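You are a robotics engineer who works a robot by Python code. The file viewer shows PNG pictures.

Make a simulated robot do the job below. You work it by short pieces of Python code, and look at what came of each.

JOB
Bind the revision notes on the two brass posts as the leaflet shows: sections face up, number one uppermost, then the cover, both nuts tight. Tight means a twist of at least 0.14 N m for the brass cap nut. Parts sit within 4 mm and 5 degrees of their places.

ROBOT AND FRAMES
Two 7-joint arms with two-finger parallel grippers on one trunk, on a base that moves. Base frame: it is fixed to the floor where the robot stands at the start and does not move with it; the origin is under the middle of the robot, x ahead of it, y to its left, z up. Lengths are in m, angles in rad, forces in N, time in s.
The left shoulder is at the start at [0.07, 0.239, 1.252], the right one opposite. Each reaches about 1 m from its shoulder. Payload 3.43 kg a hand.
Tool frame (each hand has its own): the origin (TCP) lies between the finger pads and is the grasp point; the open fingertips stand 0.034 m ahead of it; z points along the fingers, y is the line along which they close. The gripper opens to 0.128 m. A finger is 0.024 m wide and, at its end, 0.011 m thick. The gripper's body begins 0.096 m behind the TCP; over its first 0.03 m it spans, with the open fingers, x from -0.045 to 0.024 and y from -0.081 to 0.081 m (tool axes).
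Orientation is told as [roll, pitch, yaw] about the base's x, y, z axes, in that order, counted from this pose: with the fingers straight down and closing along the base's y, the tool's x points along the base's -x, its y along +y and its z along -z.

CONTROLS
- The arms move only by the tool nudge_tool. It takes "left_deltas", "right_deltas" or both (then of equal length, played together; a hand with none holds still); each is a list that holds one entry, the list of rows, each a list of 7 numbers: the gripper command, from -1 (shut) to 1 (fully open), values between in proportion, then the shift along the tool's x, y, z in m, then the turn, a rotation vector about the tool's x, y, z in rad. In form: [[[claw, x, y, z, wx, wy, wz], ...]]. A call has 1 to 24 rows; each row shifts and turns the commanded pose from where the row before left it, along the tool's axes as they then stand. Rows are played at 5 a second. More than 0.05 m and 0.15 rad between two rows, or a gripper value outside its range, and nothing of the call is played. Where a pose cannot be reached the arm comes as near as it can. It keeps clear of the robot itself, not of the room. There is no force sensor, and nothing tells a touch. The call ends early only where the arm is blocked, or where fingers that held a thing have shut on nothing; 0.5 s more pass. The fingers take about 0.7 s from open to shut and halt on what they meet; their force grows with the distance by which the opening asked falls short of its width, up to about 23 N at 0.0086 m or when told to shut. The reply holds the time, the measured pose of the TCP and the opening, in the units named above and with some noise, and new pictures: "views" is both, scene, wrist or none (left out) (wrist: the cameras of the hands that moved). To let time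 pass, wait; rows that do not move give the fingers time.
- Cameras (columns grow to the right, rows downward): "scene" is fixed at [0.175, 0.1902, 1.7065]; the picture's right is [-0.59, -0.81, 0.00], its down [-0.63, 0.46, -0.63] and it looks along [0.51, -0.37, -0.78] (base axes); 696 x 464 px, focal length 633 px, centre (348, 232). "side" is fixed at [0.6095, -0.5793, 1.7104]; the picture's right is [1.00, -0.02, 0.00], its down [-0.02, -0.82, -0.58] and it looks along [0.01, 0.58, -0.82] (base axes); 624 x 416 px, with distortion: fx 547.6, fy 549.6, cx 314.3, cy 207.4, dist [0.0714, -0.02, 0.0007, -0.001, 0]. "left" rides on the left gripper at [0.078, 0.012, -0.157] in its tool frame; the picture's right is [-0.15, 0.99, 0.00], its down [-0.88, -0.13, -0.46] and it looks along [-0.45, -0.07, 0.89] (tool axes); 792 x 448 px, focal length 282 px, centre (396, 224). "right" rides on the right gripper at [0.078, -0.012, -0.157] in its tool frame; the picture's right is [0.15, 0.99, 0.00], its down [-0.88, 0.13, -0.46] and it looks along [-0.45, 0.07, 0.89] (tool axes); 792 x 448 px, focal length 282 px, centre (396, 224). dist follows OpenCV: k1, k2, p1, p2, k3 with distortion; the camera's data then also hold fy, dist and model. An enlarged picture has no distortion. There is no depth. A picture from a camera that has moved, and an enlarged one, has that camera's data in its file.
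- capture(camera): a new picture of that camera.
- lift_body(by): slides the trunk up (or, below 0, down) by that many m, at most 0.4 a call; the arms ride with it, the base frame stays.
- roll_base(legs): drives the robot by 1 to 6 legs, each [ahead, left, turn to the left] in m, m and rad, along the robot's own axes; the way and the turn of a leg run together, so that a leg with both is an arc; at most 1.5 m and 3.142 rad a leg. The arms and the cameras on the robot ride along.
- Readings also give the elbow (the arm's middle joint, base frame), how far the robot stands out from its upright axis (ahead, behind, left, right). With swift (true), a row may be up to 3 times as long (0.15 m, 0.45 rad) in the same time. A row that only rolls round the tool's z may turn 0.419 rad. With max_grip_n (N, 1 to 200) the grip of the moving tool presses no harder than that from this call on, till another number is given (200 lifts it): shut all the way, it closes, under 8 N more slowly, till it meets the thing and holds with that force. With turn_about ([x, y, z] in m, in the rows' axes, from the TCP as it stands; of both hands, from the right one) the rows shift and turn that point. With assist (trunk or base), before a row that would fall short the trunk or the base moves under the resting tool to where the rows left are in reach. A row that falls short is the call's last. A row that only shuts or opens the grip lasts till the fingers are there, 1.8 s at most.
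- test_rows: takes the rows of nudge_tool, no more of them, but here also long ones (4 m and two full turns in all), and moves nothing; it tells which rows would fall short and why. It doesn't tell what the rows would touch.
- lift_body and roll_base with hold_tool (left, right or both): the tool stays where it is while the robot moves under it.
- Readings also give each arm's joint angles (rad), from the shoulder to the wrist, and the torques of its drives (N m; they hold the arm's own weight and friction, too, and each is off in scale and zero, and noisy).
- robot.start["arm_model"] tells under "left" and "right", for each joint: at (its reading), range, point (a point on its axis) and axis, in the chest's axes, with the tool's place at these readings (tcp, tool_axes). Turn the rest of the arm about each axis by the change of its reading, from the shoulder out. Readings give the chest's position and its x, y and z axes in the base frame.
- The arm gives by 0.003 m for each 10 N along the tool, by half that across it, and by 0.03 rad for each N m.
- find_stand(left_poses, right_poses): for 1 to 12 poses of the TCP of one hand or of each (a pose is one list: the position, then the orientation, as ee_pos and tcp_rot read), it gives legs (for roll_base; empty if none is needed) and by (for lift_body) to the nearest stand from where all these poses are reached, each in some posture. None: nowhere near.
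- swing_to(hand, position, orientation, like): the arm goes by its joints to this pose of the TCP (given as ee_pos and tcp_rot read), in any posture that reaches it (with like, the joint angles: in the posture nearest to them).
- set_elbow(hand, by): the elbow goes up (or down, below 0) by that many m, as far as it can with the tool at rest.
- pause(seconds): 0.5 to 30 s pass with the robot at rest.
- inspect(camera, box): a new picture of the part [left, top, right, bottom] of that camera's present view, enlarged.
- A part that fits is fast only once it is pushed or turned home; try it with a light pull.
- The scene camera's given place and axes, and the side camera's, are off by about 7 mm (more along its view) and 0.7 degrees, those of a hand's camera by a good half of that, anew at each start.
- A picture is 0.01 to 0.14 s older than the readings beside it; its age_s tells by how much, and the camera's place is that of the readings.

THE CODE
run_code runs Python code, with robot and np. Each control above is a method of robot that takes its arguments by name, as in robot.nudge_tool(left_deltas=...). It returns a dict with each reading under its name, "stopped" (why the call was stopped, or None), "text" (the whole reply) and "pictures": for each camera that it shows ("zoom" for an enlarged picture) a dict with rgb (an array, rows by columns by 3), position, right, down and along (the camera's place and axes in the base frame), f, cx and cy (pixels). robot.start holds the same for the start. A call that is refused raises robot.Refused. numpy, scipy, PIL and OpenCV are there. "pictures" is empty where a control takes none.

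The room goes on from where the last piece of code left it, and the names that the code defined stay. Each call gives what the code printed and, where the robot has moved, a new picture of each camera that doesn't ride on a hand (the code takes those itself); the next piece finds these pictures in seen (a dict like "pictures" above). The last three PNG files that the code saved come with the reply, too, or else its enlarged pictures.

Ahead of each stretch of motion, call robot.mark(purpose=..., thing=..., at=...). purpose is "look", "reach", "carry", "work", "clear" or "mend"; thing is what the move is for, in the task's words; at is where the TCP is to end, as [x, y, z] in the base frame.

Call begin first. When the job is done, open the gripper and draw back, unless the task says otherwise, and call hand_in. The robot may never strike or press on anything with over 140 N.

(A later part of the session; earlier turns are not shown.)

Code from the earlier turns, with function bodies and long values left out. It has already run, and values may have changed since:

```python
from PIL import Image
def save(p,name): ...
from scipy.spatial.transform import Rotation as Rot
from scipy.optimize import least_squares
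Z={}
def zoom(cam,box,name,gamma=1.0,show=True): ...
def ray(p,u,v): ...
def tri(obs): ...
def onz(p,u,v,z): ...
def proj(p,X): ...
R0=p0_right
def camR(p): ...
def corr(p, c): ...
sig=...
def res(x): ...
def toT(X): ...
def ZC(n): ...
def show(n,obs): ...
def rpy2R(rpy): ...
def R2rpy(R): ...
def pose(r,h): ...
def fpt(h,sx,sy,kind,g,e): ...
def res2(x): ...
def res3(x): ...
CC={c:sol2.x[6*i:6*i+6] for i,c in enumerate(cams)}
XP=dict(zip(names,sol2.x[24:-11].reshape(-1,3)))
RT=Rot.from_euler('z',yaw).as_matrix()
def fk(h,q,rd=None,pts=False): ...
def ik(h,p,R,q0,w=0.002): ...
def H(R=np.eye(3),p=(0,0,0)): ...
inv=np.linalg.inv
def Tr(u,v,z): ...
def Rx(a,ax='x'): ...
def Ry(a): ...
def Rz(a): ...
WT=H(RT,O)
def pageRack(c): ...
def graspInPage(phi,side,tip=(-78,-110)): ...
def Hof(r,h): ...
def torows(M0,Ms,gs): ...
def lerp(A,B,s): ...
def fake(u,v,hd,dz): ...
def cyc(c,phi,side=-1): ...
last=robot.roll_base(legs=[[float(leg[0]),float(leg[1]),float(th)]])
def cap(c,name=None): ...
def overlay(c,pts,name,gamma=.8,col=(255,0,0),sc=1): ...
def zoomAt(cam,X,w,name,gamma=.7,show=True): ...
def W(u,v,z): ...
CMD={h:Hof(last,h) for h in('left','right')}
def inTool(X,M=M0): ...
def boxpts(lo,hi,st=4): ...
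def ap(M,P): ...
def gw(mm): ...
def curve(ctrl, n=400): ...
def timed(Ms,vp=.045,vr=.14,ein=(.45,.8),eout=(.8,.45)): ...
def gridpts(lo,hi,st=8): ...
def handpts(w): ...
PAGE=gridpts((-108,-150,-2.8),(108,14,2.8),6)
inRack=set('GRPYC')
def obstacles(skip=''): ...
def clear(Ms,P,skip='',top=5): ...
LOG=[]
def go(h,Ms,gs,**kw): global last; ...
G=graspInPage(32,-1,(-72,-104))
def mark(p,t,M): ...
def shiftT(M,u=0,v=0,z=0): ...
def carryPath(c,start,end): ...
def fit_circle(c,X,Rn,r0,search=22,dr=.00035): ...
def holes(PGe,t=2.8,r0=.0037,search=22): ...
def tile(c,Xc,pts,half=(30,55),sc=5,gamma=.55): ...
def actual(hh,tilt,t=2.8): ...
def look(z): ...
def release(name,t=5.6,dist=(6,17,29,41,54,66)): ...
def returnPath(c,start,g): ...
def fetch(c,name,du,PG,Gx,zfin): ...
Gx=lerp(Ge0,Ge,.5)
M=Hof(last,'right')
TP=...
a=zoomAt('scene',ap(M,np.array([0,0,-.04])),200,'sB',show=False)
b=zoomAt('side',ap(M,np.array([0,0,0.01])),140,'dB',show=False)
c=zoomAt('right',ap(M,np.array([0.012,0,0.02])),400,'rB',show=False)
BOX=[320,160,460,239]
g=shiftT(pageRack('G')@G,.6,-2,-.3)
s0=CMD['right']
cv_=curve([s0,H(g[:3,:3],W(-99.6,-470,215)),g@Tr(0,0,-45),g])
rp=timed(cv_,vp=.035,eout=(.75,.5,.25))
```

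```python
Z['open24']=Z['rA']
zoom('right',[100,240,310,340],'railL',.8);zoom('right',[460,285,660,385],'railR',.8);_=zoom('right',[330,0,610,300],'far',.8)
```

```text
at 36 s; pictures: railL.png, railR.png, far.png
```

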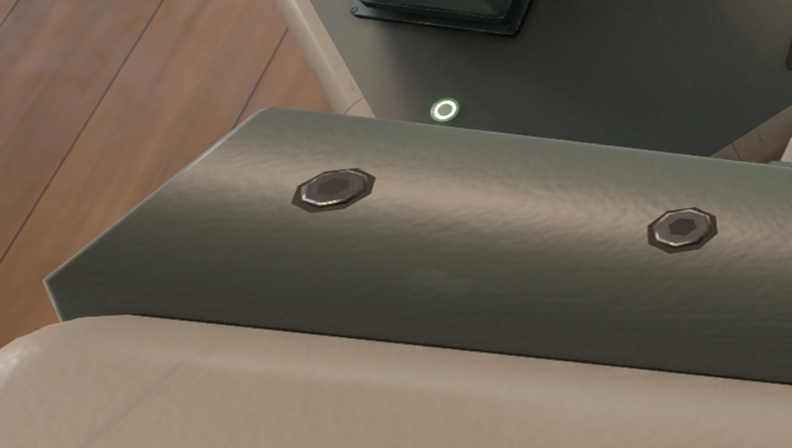

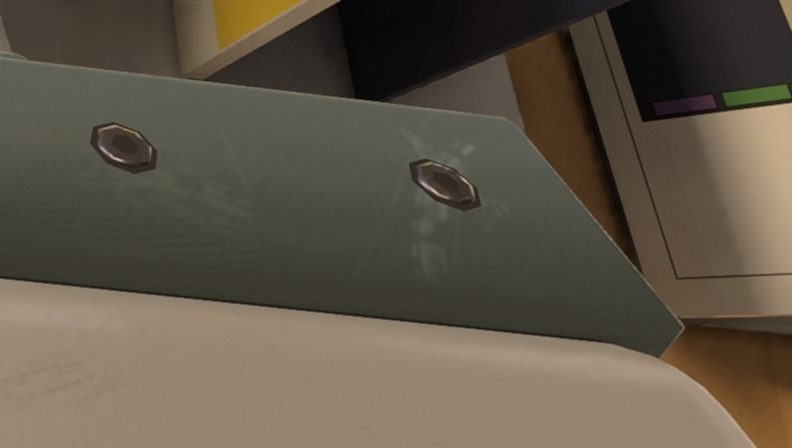

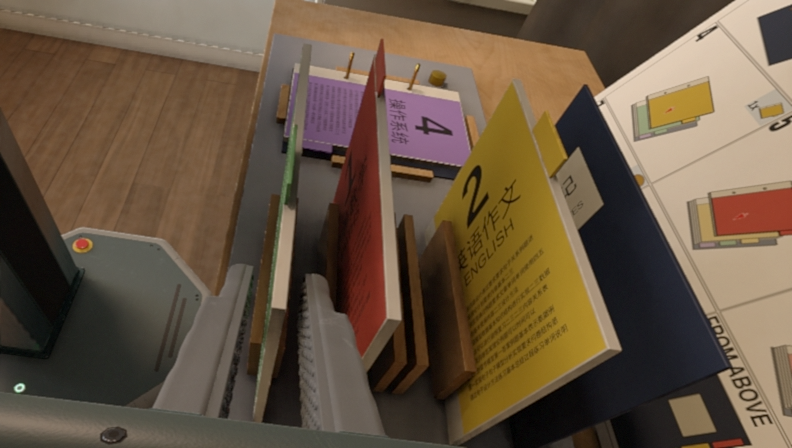

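```python
def camH(p): return H(camR(p),p['position'])
noms=[inv(Hof(last,'right'))@camH(Z['far']),inv(Hof(robot.start,'right'))@camH(R0),inv(Hof(LOG[0][2],'right'))@camH(Z['r2']),inv(Hof(LOG[1][2],'right'))@camH(Z['r3_z'])]
for n in noms: print(n[:3,3],n[:3,2],n[:3,0])
NOM=H(Rot.from_matrix([n[:3,:3] for n in noms]).mean().as_matrix(),np.mean([n[:3,3] for n in noms],0))
def tcam(n,c):
    q=dict(Z[n]);q['position']=NOM[:3,3];q['right'],q['down'],q['along']=NOM[:3,:3].T;return corr(q,c)
def rest(x):
    c=x[:6];sx,sz,y1,y2,yo,rx,rz,ry,hw,dl=x[6:]/1000;r=[]
    ob=[('railL',334,190.5,(sx,yo-y2,sz)),('railL',682.5,230.5,(sx,yo-y1,sz)),('railR',124,147.5,(sx,yo+y1,sz)),('railR',445,184.5,(sx,yo+y2,sz)),
    ('railL',44,280,(rx,yo-ry,rz)),('railR',685,326,(rx,yo+ry,rz)),
    ('r_fing',646,63.5,(hw,-.0639-dl,.0345)),('r_fing',646.7,165.5,(-hw,-.0639-dl,.0345)),('r_rack',333,14,(hw,.0639+dl,.0345)),('r_rack',302,112,(-hw,.0639+dl,.0345)),
    ('open24',308,103,(hw,-.012-dl,.0345)),('open24',505,132,(hw,.012+dl,.0345)),('seam',407,118,(hw,0,.0345))]
    for n,u,v,X in ob: r+=list(proj(tcam(n,c),X)-[u,v])
    return np.r_[r,c/sig['right'],(x[6:]-[23.6,-104.5,29,53,0,23,-115,65,11.5,.5])/[3,3,3,3,1,3,3,3,.5,.5]]
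s=least_squares(rest,np.r_[CC['right'],23.6,-104.5,29,53,0,23,-115,65,11.5,.5],x_scale=np.r_[[.001]*6,[1]*10]);print(s.x,s.fun.round(1));print(np.sqrt(np.diag(inv(s.jac.T@s.jac))))
CT=s.x[:6]
def pnp(obs,M0):
    def f(x):
        M=M0@H(Rot.from_rotvec(x[3:]).as_matrix(),x[:3]);return np.concatenate([proj(tcam(n,CT),ap(inv(M),X))-[u,v] for n,u,v,X in obs])
    s=least_squares(f,np.zeros(6),x_scale=.001);print(s.fun.round(1));return M0@H(Rot.from_rotvec(s.x[3:]).as_matrix(),s.x[:3])
Mv=pnp([('far',352.5,53,XP['pNt']),('far',418,65,XP['pFt']),('far',387,318.5,XP['R_tRf']),('far',401,320,XP['R_tRb']),('far',608,350,XP['Y_tRf']),('far',621,352,XP['Y_tRb']),('far',514,80,XP['Y_tLf']),('far',522,81,XP['Y_tLb']),('far',724,370,XP['C_tRf']),('far',585,85,XP['C_tLf']),('far',431,178,XP['gFR']),('far',332,160,XP['gNR'])],Hof(last,'right'))
print(toT(Mv[:3,3]),(RT.T@Rot.from_matrix(Mv[:3,:3]@g[:3,:3].T).as_rotvec()*1000).round(1))
```

```text
[ 0.0755 -0.011  -0.1572] [-0.4499  0.0653  0.8907] [0.1469 0.9892 0.0017]
[ 0.078  -0.0122 -0.1558] [-0.4517  0.0701  0.8894] [ 0.1467  0.9892 -0.0034]
[ 0.0762 -0.0112 -0.1575] [-0.4508  0.0671  0.8901] [ 0.1466  0.9892 -0.0003]
[ 0.0782 -0.0118 -0.1559] [-0.4504  0.0686  0.8902] [ 0.1477  0.989  -0.0015]
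[   0.0057    0.0033   -0.0053   -0.0016   -0.0052   -0.0007   22.6899 -104.1417   29.1248   53.0786   -0.1239   22.7493 -114.5617   63.3103   11.4799
    0.8355] [-0.2  0.1  0.3 -0.   0.2  0.1 -0.2 -0.3 -0.  -0.  -0.   0.  -0.2 -1.  -0.3 -1.2 -0.5 -2.6  0.2  1.3  0.3  1.4  0.1  0.4  0.1  0.5  1.9  1.1 -1.3 -0.3 -1.
 -0.1 -0.3  0.1  0.   0.  -0.1 -0.1  0.1 -0.6 -0.   0.7]
[0.0004 0.0009 0.0005 0.0044 0.0018 0.0008 1.3007 1.3651 0.6655 1.2095 0.2049 1.3164 1.1499 1.4427 0.0921 0.1118]
[ 0.7 -1.8  1.  -1.2  0.4 -1.  -0.   0.2 -0.2  0.4 -0.8  0.7 -0.8 -0.5 -0.9  0.2  1.7 -1.  -1.2  2.3  0.6  0.1 -0.4  1.2]
[-100.3 -446.5  130.2] [ -5.2 -13.4   2.6]
at 36 s; pictures: none, as the robot has not moved
```

```python
NOM=lerp(noms[1],noms[3],.5)
def hand(h='right'):
    p=robot.capture(camera=h)['pictures'][h];return camH(p)@inv(NOM)
def rel(M,Ref): print(toT(M[:3,3]),'d',(RT.T@(M[:3,3]-Ref[:3,3])*1000).round(1),(RT.T@Rot.from_matrix(M[:3,:3]@Ref[:3,:3].T).as_rotvec()*1000).round(1))
for i in range(3): rel(hand(),g)
M=hand()
SCR=np.array([[22.7,53.1,-104.1],[22.7,29.1,-104.1],[22.7,-29.1,-104.1],[22.7,-53.1,-104.1]])/1000
a=zoomAt('scene',ap(M,SCR).mean(0),116,'sB',show=False);overlay(a,ap(M,SCR),'sB',sc=1.5)
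tp=np.array([[x,y,z] for x in(11.5,) for y in(-12.8,12.8) for z in(34.5,20,0,-20,-40)])/1000
b=zoomAt('scene',ap(M,np.array([0,0,0.01])),116,'sC',show=False);overlay(b,ap(M,tp),'sC',sc=1.5)
b=zoomAt('side',ap(M,np.array([0,0,0.03])),104,'dC',show=False);overlay(b,ap(M,tp),'dC',sc=1.5)
```

```text
[-101.5 -444.9  129.2] d [-1.9 -0.7 -1.2] [-2.1  2.6  0.8]
[-101.5 -444.9  129.2] d [-1.9 -0.7 -1.2] [-2.1  2.6  0.8]
[-101.5 -444.9  129.2] d [-1.9 -0.7 -1.2] [-2.1  2.6  0.8]
at 36 s; pictures: sB.png, sC.png, dC.png
```

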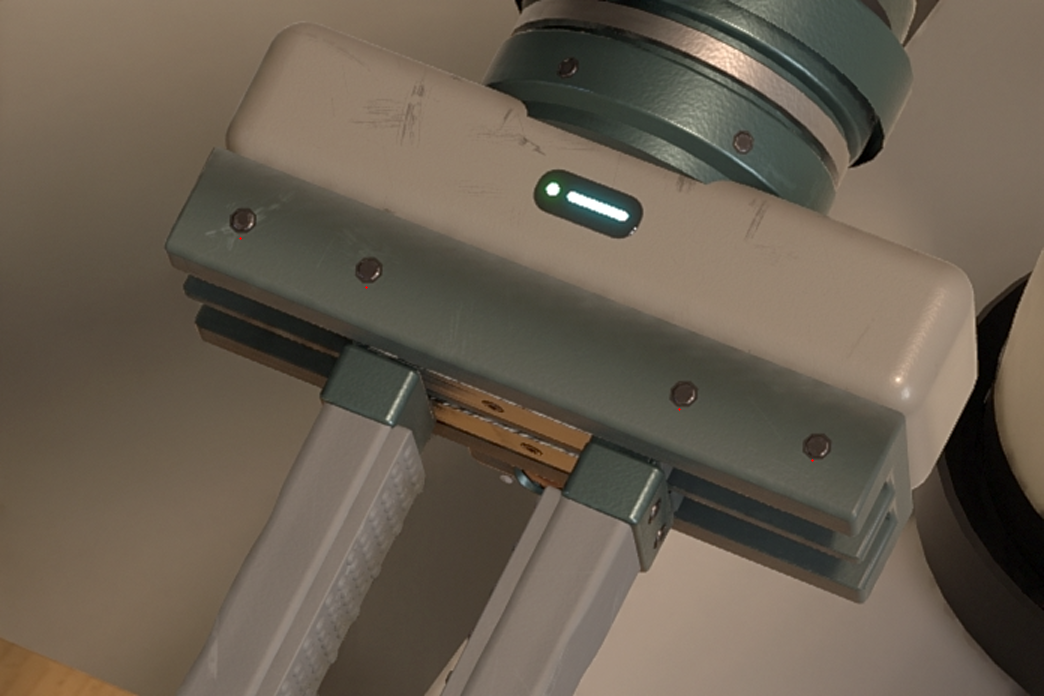

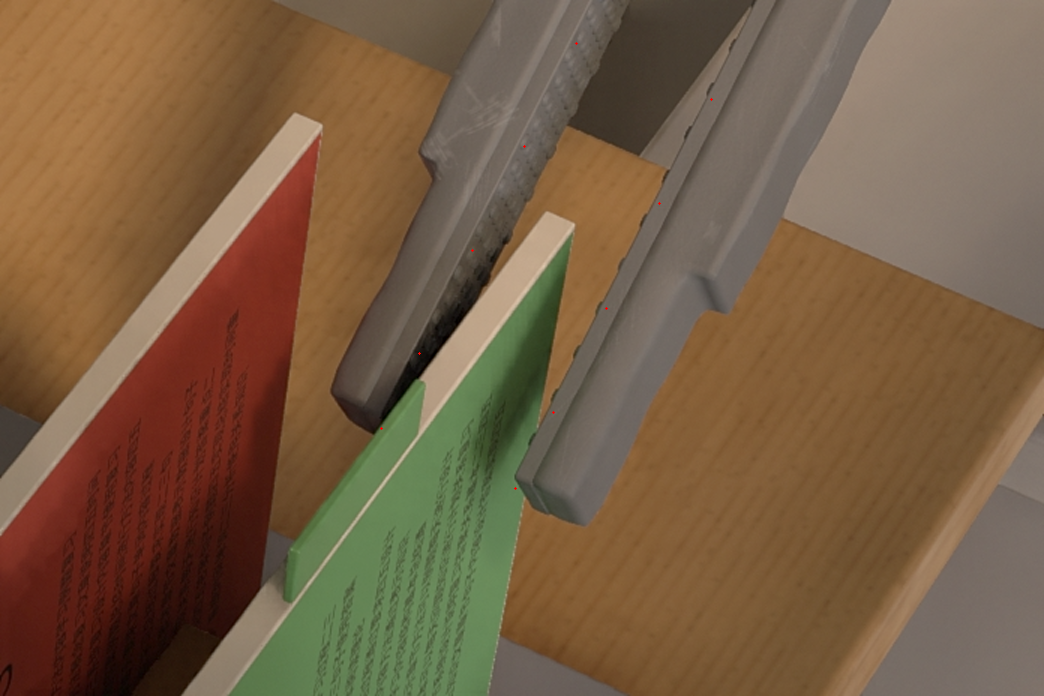

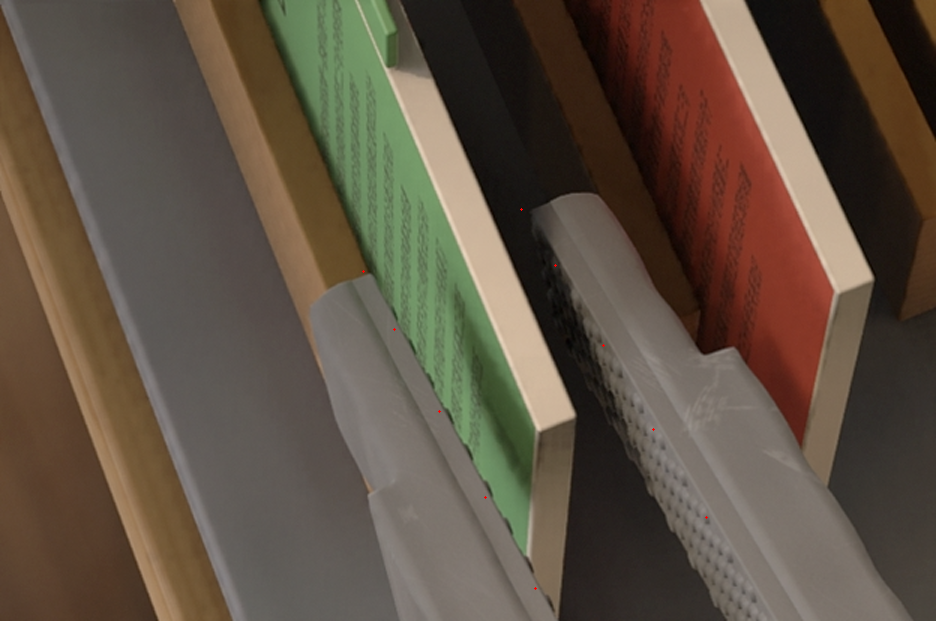

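```python
def rotT(M,ru=0,rv=0,rz=0): return H(Rot.from_rotvec(RT@np.array([ru,rv,rz])/1000).as_matrix()@M[:3,:3],M[:3,3])
g1=rotT(shiftT(CMD['right'],.9),0,3,0)
go('right',[g1,g1],[gw(18),-1])
_=zoom('right',BOX,'rA',.8)
```

```text
t 36.3 T [ -99.5 -444.5  131.7] err mm [-0.8 -0.2  1.3] mrad [-3.3 -1.9 -2. ] w 0.0056
  q [0.185, 1.323, -0.721, 1.616, -0.731, 1.129, -1.906] tau [7.96, 24.59, 9.04, 2.59, 1.02, 0.49, 0.02] elbow [-395. -675.  428.] chest z 1.4126 [("right joints allow a turn about the tool's z of", [5.061, -1.222])]
at 36 s; pictures: scene, side, rA.png
```

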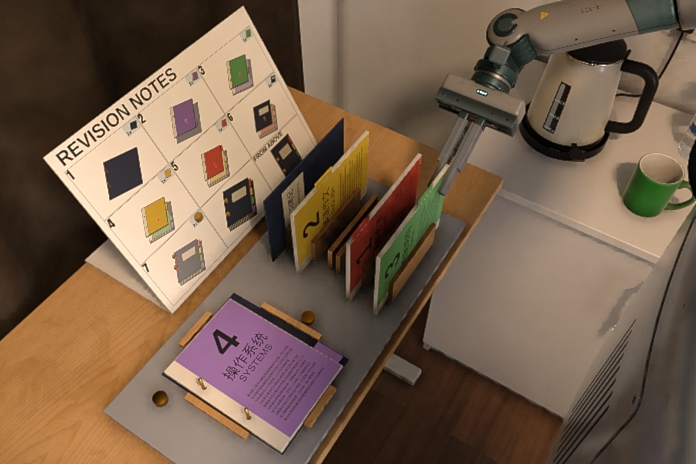

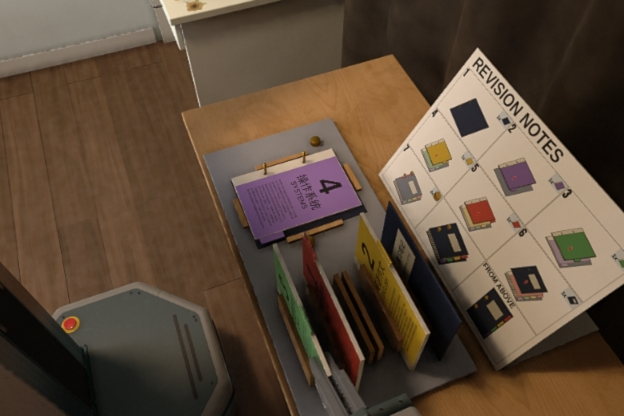

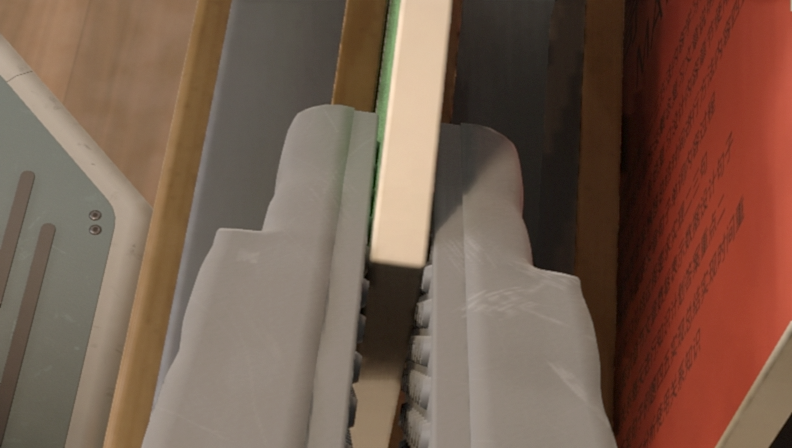

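```python
Z['grip0']=Z['rA']
PG=Tr(0,0,43)@Rx(-2)
mark('carry','section 3',WT@Tr(0,0,14.3)@Rx(-6)@Gx)
go('right',[shiftT(g1,0,0,z) for z in(2.5,7,13,20)],-1)
_=zoom('right',BOX,'rA',.8)
```

```text
t 38.3 T [ -99.5 -445.3  150.6] err mm [-0.8 -1.1  0.2] mrad [-7.2  5.   3. ] w 0.0056
  q [0.195, 1.354, -0.709, 1.651, -0.723, 1.133, -1.873] tau [8.99, 23.88, 10.6, 1.77, 1.38, 0.03, -0.06] elbow [-397. -682.  444.] chest z 1.4126 [("right joints allow a turn about the tool's z of", [5.061, -1.222])]
at 38 s; pictures: scene, side, rA.png
```

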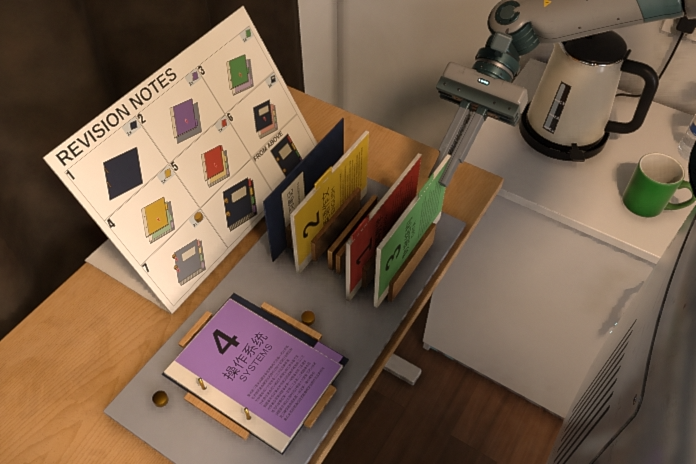

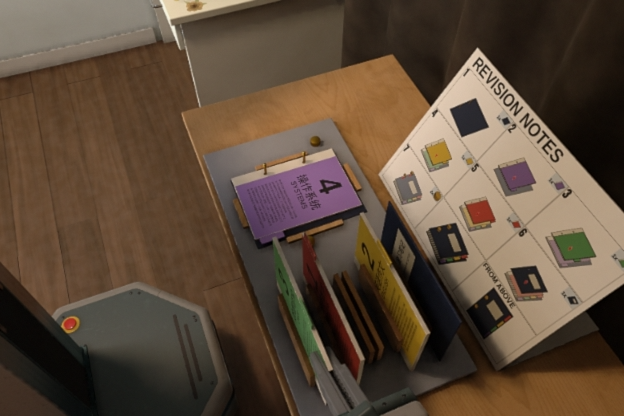

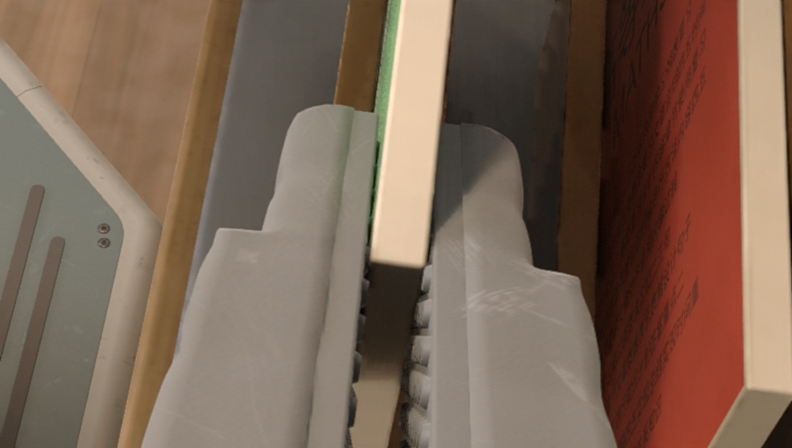

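```python
def carry2(c,start,end):
    s=toT(start[:3,3]);e=toT(end[:3,3]);u=s[0]
    def at(u,v,z,s): return H(lerp(start,end,s)[:3,:3],W(u,v,z))
    return curve([start,at(u,-440,245,0),at(u,-400,320,0.02),at(u*.5-55,-320,330,.3),at(-105,-200,265,.7),at(e[0],e[1]-3,140,.97),end])
PG=Tr(0,0,45)@Rx(-2)
up=[shiftT(g1,-.6,0,z) for z in(25,34,45,58)]
cp=timed(carry2('G',up[-1],WT@PG@Gx),ein=(.55,.9),eout=(.8,.45,.18),vp=.049,vr=.148)
print(len(cp),clear([M@inv(G) for M in cp],PAGE,'G',5),clear(cp,handpts(6),'G',3))
go('right',up+cp,-1);inRack.discard('G')
zoom('right',BOX,'rA',.8)
hh=holes(PG,r0=.00335,search=18);rel(hand(),CMD['right'])
```

```text
20 [('postN', (6.2, 19)), ('postF', (6.5, 19)), ('wallB', (30.1, 0)), ('wallA', (30.2, 0)), ('gN', (39.0, 19))] [('table', (19.5, 18)), ('gN', (25.9, 19)), ('mat', (27.5, 18))]
t 44.3 T [-100.3 -118.3   49.5] err mm [0.5 0.8 0.5] mrad [-4.5  8.1  0.1] w 0.0056
  q [-0.375, 0.435, -0.565, 1.869, 0.527, 0.248, -1.981] tau [-1.7, 5.79, 2.57, 8.84, -0.18, 1.83, 0.06] elbow [-560. -433.  172.] chest z 1.4124 [("right joints allow a turn about the tool's z of", [5.585, -2.618])]
hole [-38.23   0.23  46.17] [0.0, 0.0] dia [np.float64(6.75), np.float64(6.67)]
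hole [41.87 -0.2  45.92] [0.0, 0.0] dia [np.float64(6.76), np.float64(6.69)]
mid [ 1.82  0.02 46.05] yaw deg -0.31 pitch -0.18 len 80.1
[-101.2 -119.7   47.7] d [-0.4 -0.7 -1.2] [-2.2  3.6  0.7]
at 44 s; pictures: scene, side, rA.png, holes.png
```

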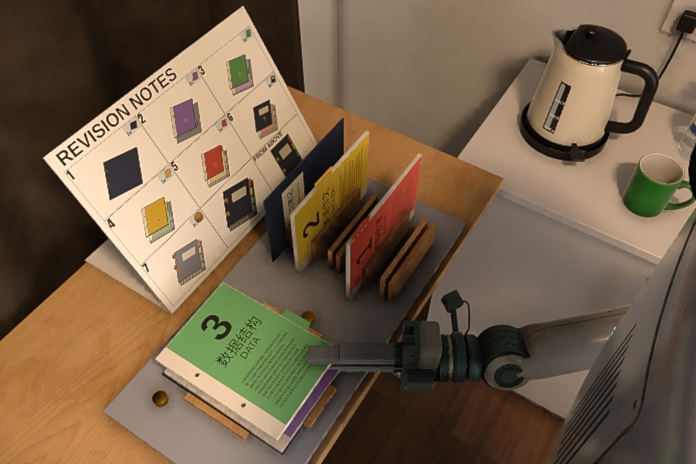

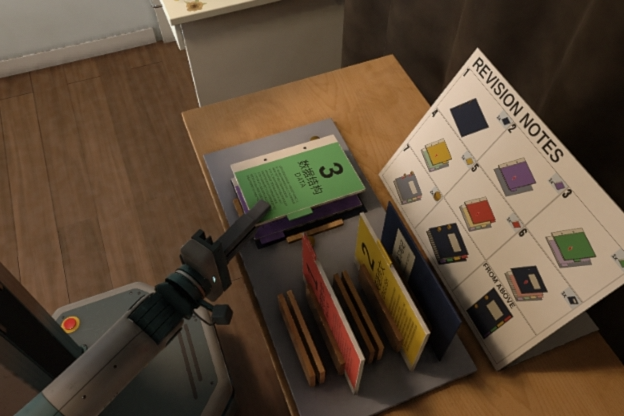

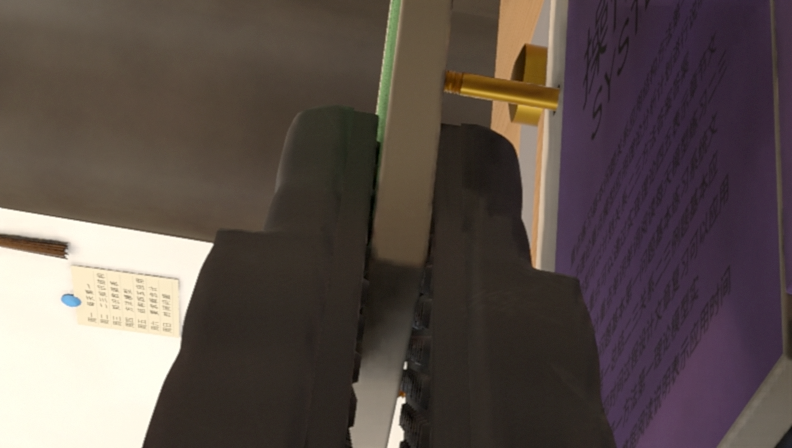

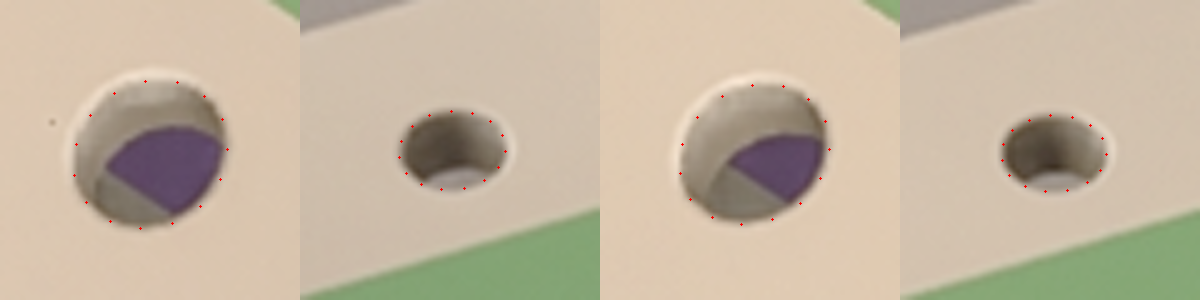

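```python
Ge=inv(WT@actual(hh,2))@CMD['right']
go('right',[WT@Tr(0,0,z)@Rx(-2)@Ge for z in(41,37,33)],-1)
hh=holes(Tr(0,0,33)@Rx(-2),r0=.00335,search=8);rel(hand(),CMD['right'])
```

```text
t 45.7 T [-100.5 -118.5   38.1] err mm [ 1.5  1.  -0.3] mrad [-5.4  1.3 -4. ] w 0.0056
  q [-0.358, 0.44, -0.59, 1.826, 0.517, 0.295, -1.967] tau [-0.81, 5.42, 2.41, 9.1, -0.19, 1.68, 0.07] elbow [-555. -433.  166.] chest z 1.4124 [("right joints allow a turn about the tool's z of", [5.585, -2.443])]
hole [-39.22   0.32  36.48] [0.0, 0.0] dia [np.float64(6.76), np.float64(6.73)]
hole [40.89  0.1  37.04] [0.0, 0.0] dia [np.float64(6.75), np.float64(6.66)]
mid [ 0.84  0.21 36.76] yaw deg -0.15 pitch 0.4 len 80.11
[-102.3 -119.4   37.4] d [-0.3  0.2 -0.9] [-1.8 -3.6 -2.3]
at 46 s; pictures: scene, side, holes.png
```

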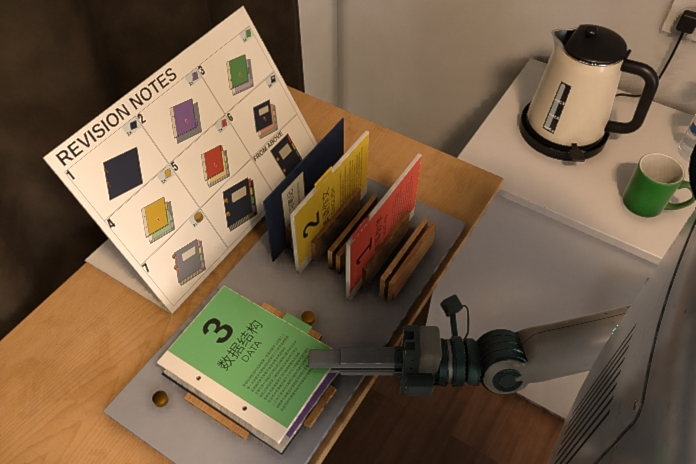

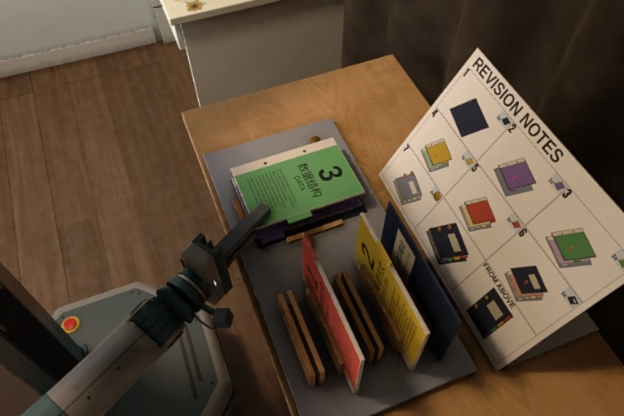

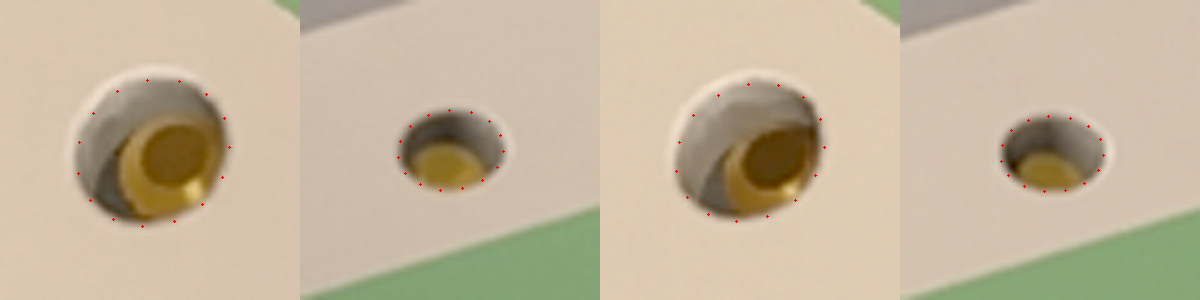

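```python
M=CMD['right']
go('right',[shiftT(M,-.9,-.1,z) for z in(-.7,-2.7,-5.5)],-1)
hh=holes(Tr(0,0,29)@Rx(-2),r0=.00335,search=8);rel(hand(),CMD['right'])
```

```text
t 46.8 T [-102.7 -119.4   31.7] err mm [ 0.1  0.3 -1.2] mrad [-5.  -3.1 -4.9] w 0.0056
  q [-0.354, 0.44, -0.597, 1.806, 0.511, 0.312, -1.962] tau [-1.51, 4.97, 2.25, 9.02, -0.16, 1.74, 0.01] elbow [-554. -434.  169.] chest z 1.4124 [("right joints allow a turn about the tool's z of", [5.585, -2.443])]
hole [-39.67  -0.55  31.3 ] [0.0001, 0.0001] dia [np.float64(7.01), np.float64(6.21)]
hole [40.13 -0.78 32.52] [0.0001, 0.0001] dia [np.float64(6.94), np.float64(7.06)]
mid [ 0.23 -0.66 31.91] yaw deg -0.17 pitch 0.88 len 79.81
[-102.6 -120.9   30.6] d [ 0.3 -1.2 -2.3] [-3.1 -0.7 -4. ]
at 47 s; pictures: scene, side, holes.png
```

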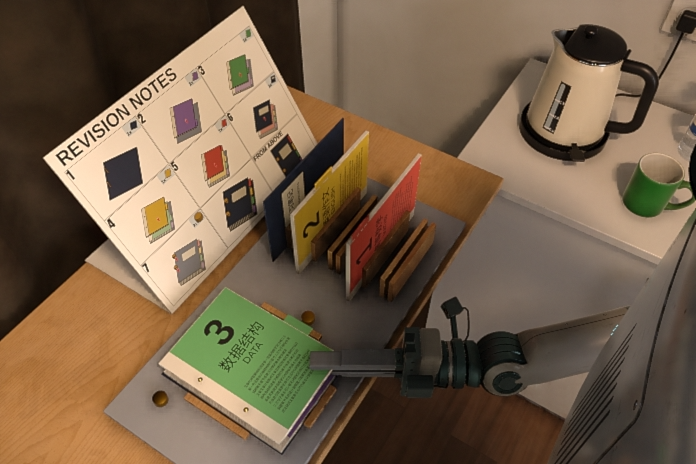

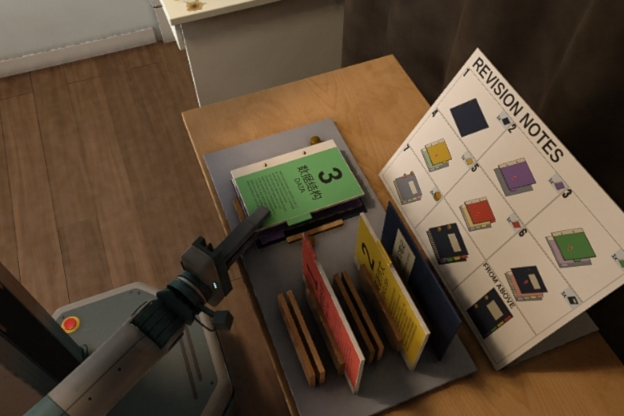

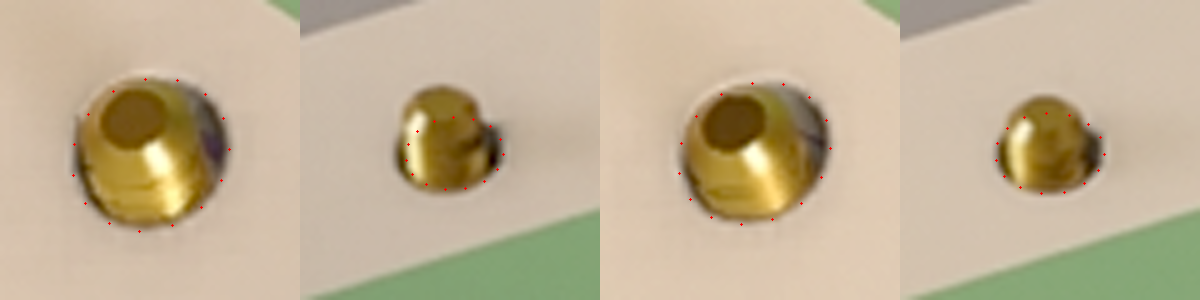

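```python
Ge=inv(WT@Tr(0.1,-.6,29.1)@Rx(-2))@CMD['right']
go('right',[WT@Tr(0,0,z)@Rx(-t)@Ge for z,t in[(26.5,2.6),(22,3.8),(17.5,5),(14.6,5.9)]],-1)
look(17.4);rel(hand(),CMD['right'])
_=zoomAt('right',W(-30,-70,10),260,'rA',.6)
```

```text
t 48.1 T [-103.4 -119.3   27.3] err mm [-0.4 -0.8  0.8] mrad [ 1.  -2.1 -2.9] w 0.0056
  q [-0.367, 0.426, -0.574, 1.813, 0.489, 0.265, -2.0] tau [-2.17, 4.14, 2.65, 9.21, -0.34, 1.76, -0.03] elbow [-558. -431.  170.] chest z 1.4124 [("right joints allow a turn about the tool's z of", [5.585, -2.443])]
[-103.4 -120.2   25.4] d [-0.4 -1.7 -1.1] [ 2.3 -3.2 -4.1]
at 48 s; pictures: scene, side, holes.png, rA.png
```

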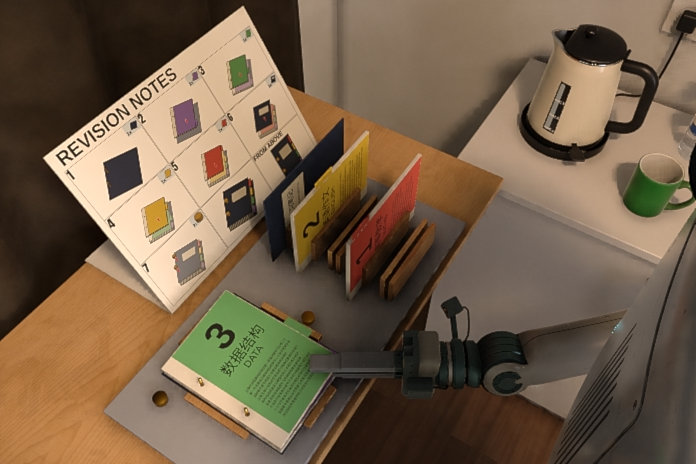

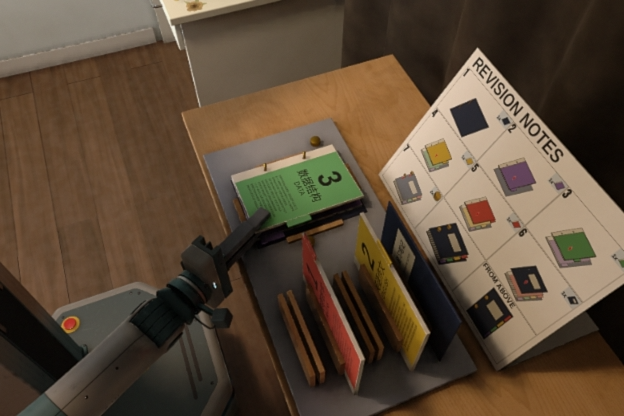

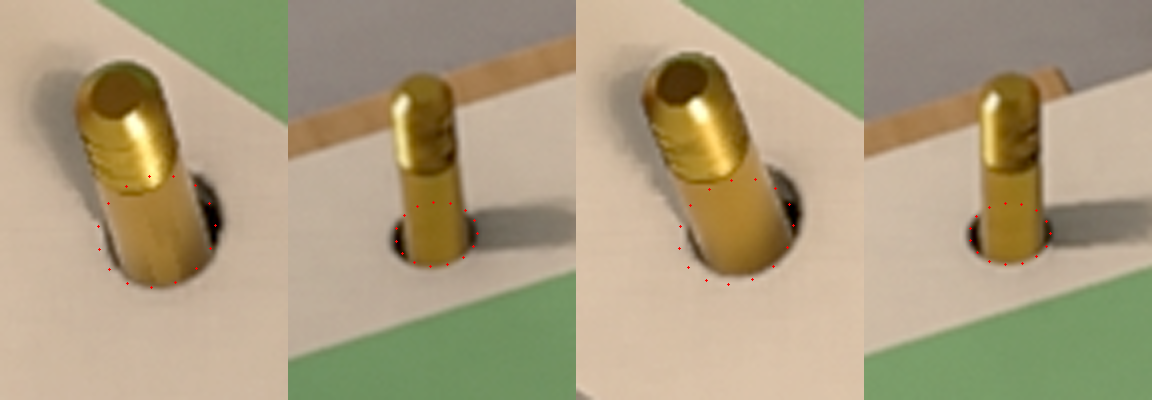

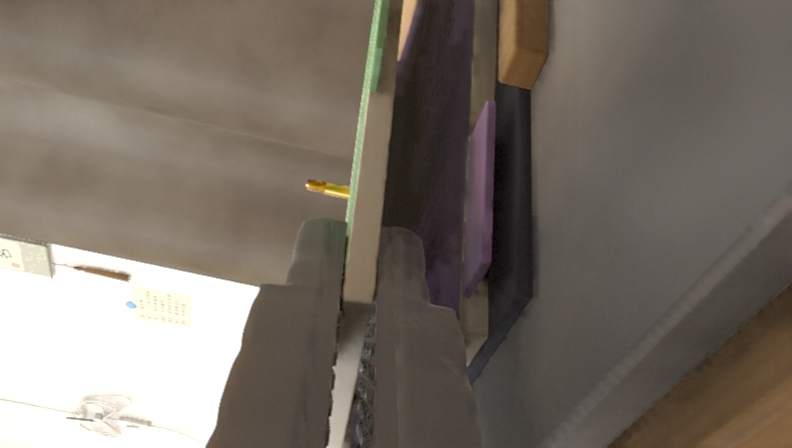

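```python
release('section 3')
_=zoomAt('right',W(-60,-100,10),220,'rA',.6)
_=zoomAt('side',W(0,-65,5),170,'dB')
g=shiftT(pageRack('Y')@G,1.2,-.3,-.3)
cv_=returnPath('Y',CMD['right'],g);rp=timed(cv_,eout=(.75,.55,.35,.15))
print(len(rp),clear(cv_[20::6],handpts(24),top=8));print([toT(M[:3,3]).round() for M in rp[-8:]])
print(robot.test_rows(right_deltas=[torows(CMD['right'],rp[:24],[0]*30)])['text'])
```

```text
t 50.7 T [-158.8 -151.6   29.5] err mm [0.2 1.9 0.8] mrad [-0.  -0.4 -3.1] w 0.0128
  q [-0.496, 0.506, -0.552, 1.868, 0.463, 0.358, -1.977] tau [-4.36, 6.75, 2.2, 7.52, -0.29, 1.44, 0.06] elbow [-597. -461.  195.] chest z 1.4124 [("right joints allow a turn about the tool's z of", [5.585, -2.443])]
21 [('sheetY', (7.8, 55)), ('sheetC', (14.0, 62)), ('mat', (32.3, 0)), ('kettle', (35.8, 24)), ('table', (36.3, 0)), ('sheetR', (38.5, 22)), ('back', (39.4, 0)), ('gN', (53.0, 0))]
[array([ -18., -453.,  229.]), array([   8., -480.,  225.]), array([  33., -509.,  209.]), array([  45., -509.,  172.]), array([  45., -481.,  155.]), array([  45., -461.,  142.]), array([  45., -448.,  134.]), array([  45., -442.,  130.])]
every row is in reach
at 51 s; pictures: scene, side, rA.png, dB.png
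```

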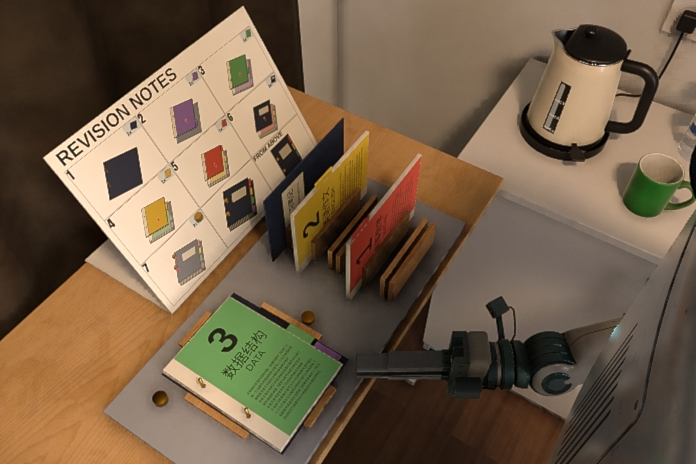

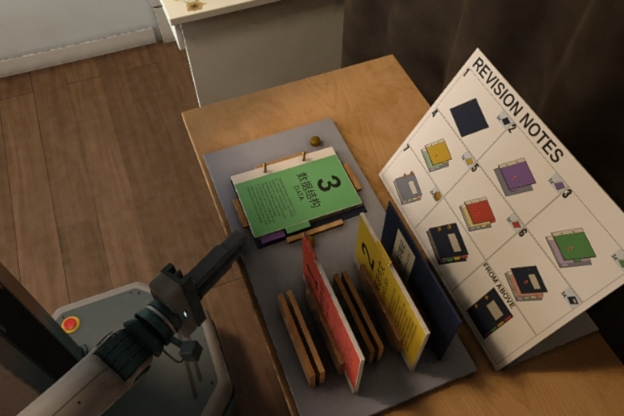

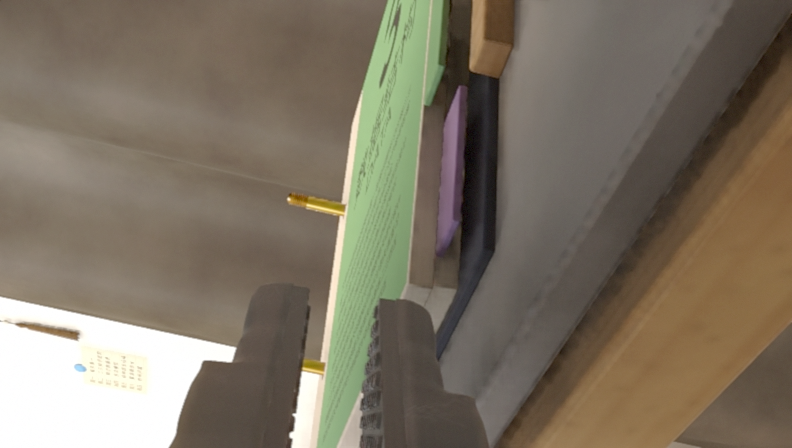

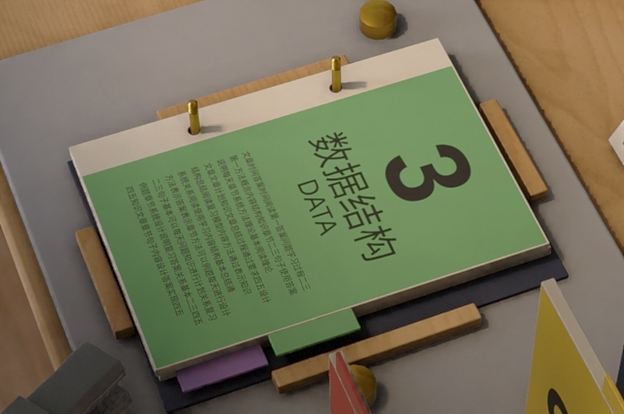

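```python
mark('reach','section 2',g)
go('right',rp,[gw(x) for x in np.interp(np.arange(len(rp)),[2,5],[13,25])])
zoom('right',BOX,'rA',.8);rel(hand(),CMD['right'])
```

```text
t 56.1 T [  44.5 -442.6  132.3] err mm [-0.5 -0.1  1.9] mrad [ 3.7 -1.1 -1.4] w 0.0253
  q [0.553, 0.984, -0.684, 1.183, -0.99, 1.449, -1.758] tau [15.19, 19.56, 9.03, 3.42, 0.93, 0.41, 0.11] elbow [-286. -614.  349.] chest z 1.4111 [("right joints allow a turn about the tool's z of", [5.061, -1.222])]
[  44.7 -444.6  130.9] d [-0.3 -2.1  0.5] [ 2.8  0.  -1.4]
at 56 s; pictures: scene, side, rA.png
```

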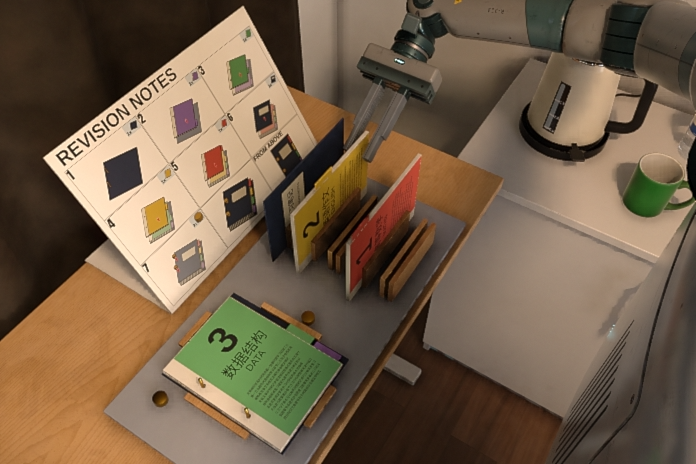

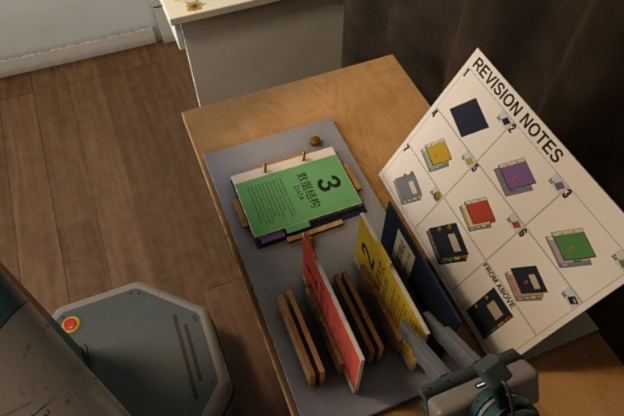

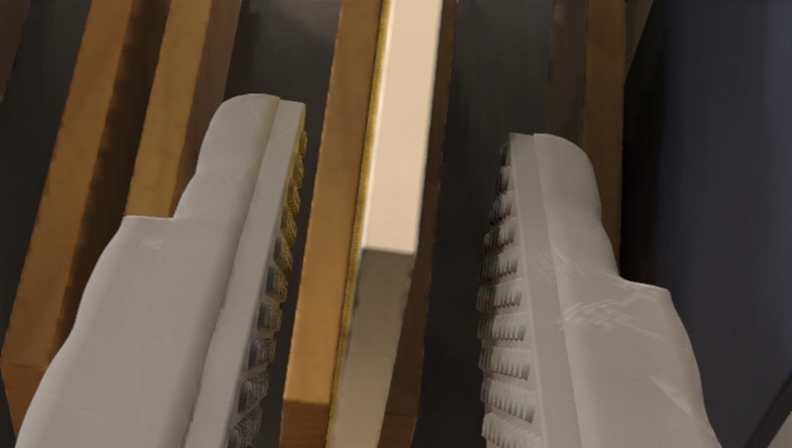

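```python
def grab(name,du,zfin):
    t0=last['right_joint torques'][5]
    g1=shiftT(CMD['right'],du)
    go('right',[g1,g1],[gw(18),-1]);zoom('right',BOX,'g0',.8,False)
    if abs(last['right_joint torques'][5]-t0)>.35: print('SIDE LOAD');return False
    mark('carry',name,WT@Tr(0,0,zfin)@Rx(-6)@G)
    go('right',[shiftT(g1,-.3,0,z) for z in(2.5,7,14,23,34,46,58)],-1);zoom('right',BOX,'g1',.8,False)
    Image.fromarray(np.concatenate([Z[n]['rgb'][:,200:600] for n in('g0','g1')],1)).save('grip.png');return True
grab('section 2',-1.0,20.2)
```

```text
t 56.8 T [  44.4 -442.4  133.4] err mm [0.4 0.1 3. ] mrad [-2.3 -0.5  0.4] w 0.0056
  q [0.553, 0.988, -0.686, 1.19, -0.991, 1.445, -1.752] tau [14.95, 17.91, 8.89, 2.84, 0.88, 0.27, 0.01] elbow [-287. -613.  350.] chest z 1.4111 [("right joints allow a turn about the tool's z of", [5.061, -1.222])]
t 58.7 T [  42.8 -441.9  189.2] err mm [-0.9  0.6  0.8] mrad [-5.3 -2.7 -1.9] w 0.0056
  q [0.578, 1.059, -0.66, 1.316, -0.962, 1.445, -1.642] tau [15.23, 19.47, 9.89, 2.32, 1.46, 0.42, 0.1] elbow [-297. -632.  371.] chest z 1.4111 [("right joints allow a turn about the tool's z of", [4.887, -1.396])]
at 59 s; pictures: scene, side, grip.png
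```

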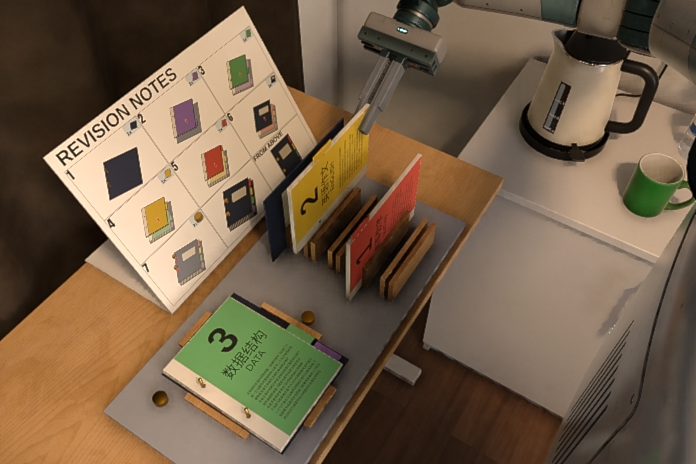

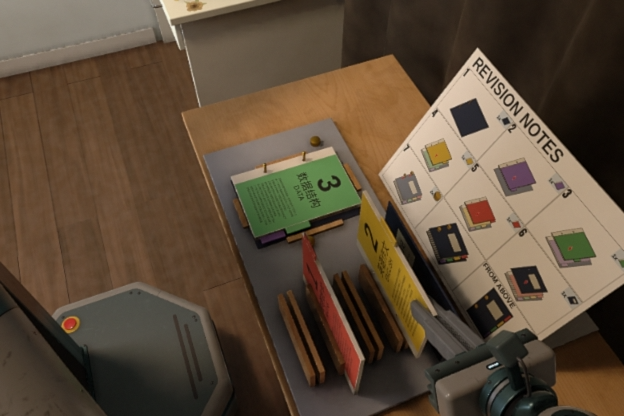

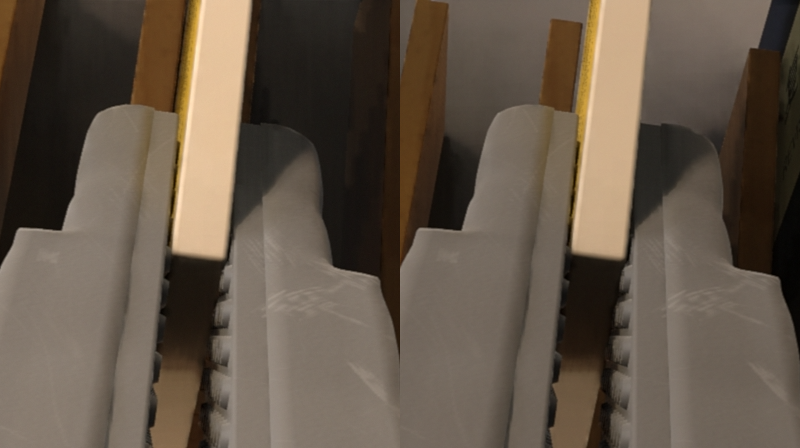

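```python
def bring(c,Gx,z=45,t=2.8,r0=.00335):
    PG=Tr(0,0,z)@Rx(-2)
    cp=timed(carry2(c,CMD['right'],WT@PG@Gx),ein=(.45,.85),eout=(.8,.45,.18),vp=.049,vr=.148)
    a,b=clear([M@inv(G) for M in cp],PAGE,c,6),clear(cp,handpts(6),c,3);print(len(cp),a,b)
    assert all(v[0]>18 for k,v in a if k.startswith(('sheet','leaf'))) and b[0][1][0]>12
    go('right',cp,-1);inRack.discard(c)
    return holes(PG,t=t,r0=r0,search=18)
GxG=Ge
hh=bring('Y',GxG)
```

```text
20 [('postN', (6.3, 19)), ('postF', (6.8, 19)), ('wallA', (25.7, 0)), ('wallB', (25.7, 0)), ('sheetR', (38.7, 5)), ('gN', (38.8, 19))] [('table', (21.1, 18)), ('gN', (25.7, 19)), ('back', (28.0, 19))]
t 63.9 T [-101.  -119.1   47.8] err mm [ 2. -0. -1.] mrad [1.3 2.  4.1] w 0.0056
  q [-0.429, 0.339, -0.431, 1.859, -0.152, 0.237, -1.356] tau [-2.03, 4.07, 1.95, 9.01, 0.03, 1.85, 0.01] elbow [-587. -398.  165.] chest z 1.4133 [("right joints allow a turn about the tool's z of", [5.585, -2.618])]
hole [-38.35   1.23  47.31] [0.0, 0.0] dia [np.float64(6.73), np.float64(6.75)]
hole [41.73  1.74 47.59] [0.0001, 0.0001] dia [np.float64(6.74), np.float64(6.68)]
mid [ 1.69  1.48 47.45] yaw deg 0.36 pitch 0.2 len 80.08
at 64 s; pictures: scene, side, holes.png
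```

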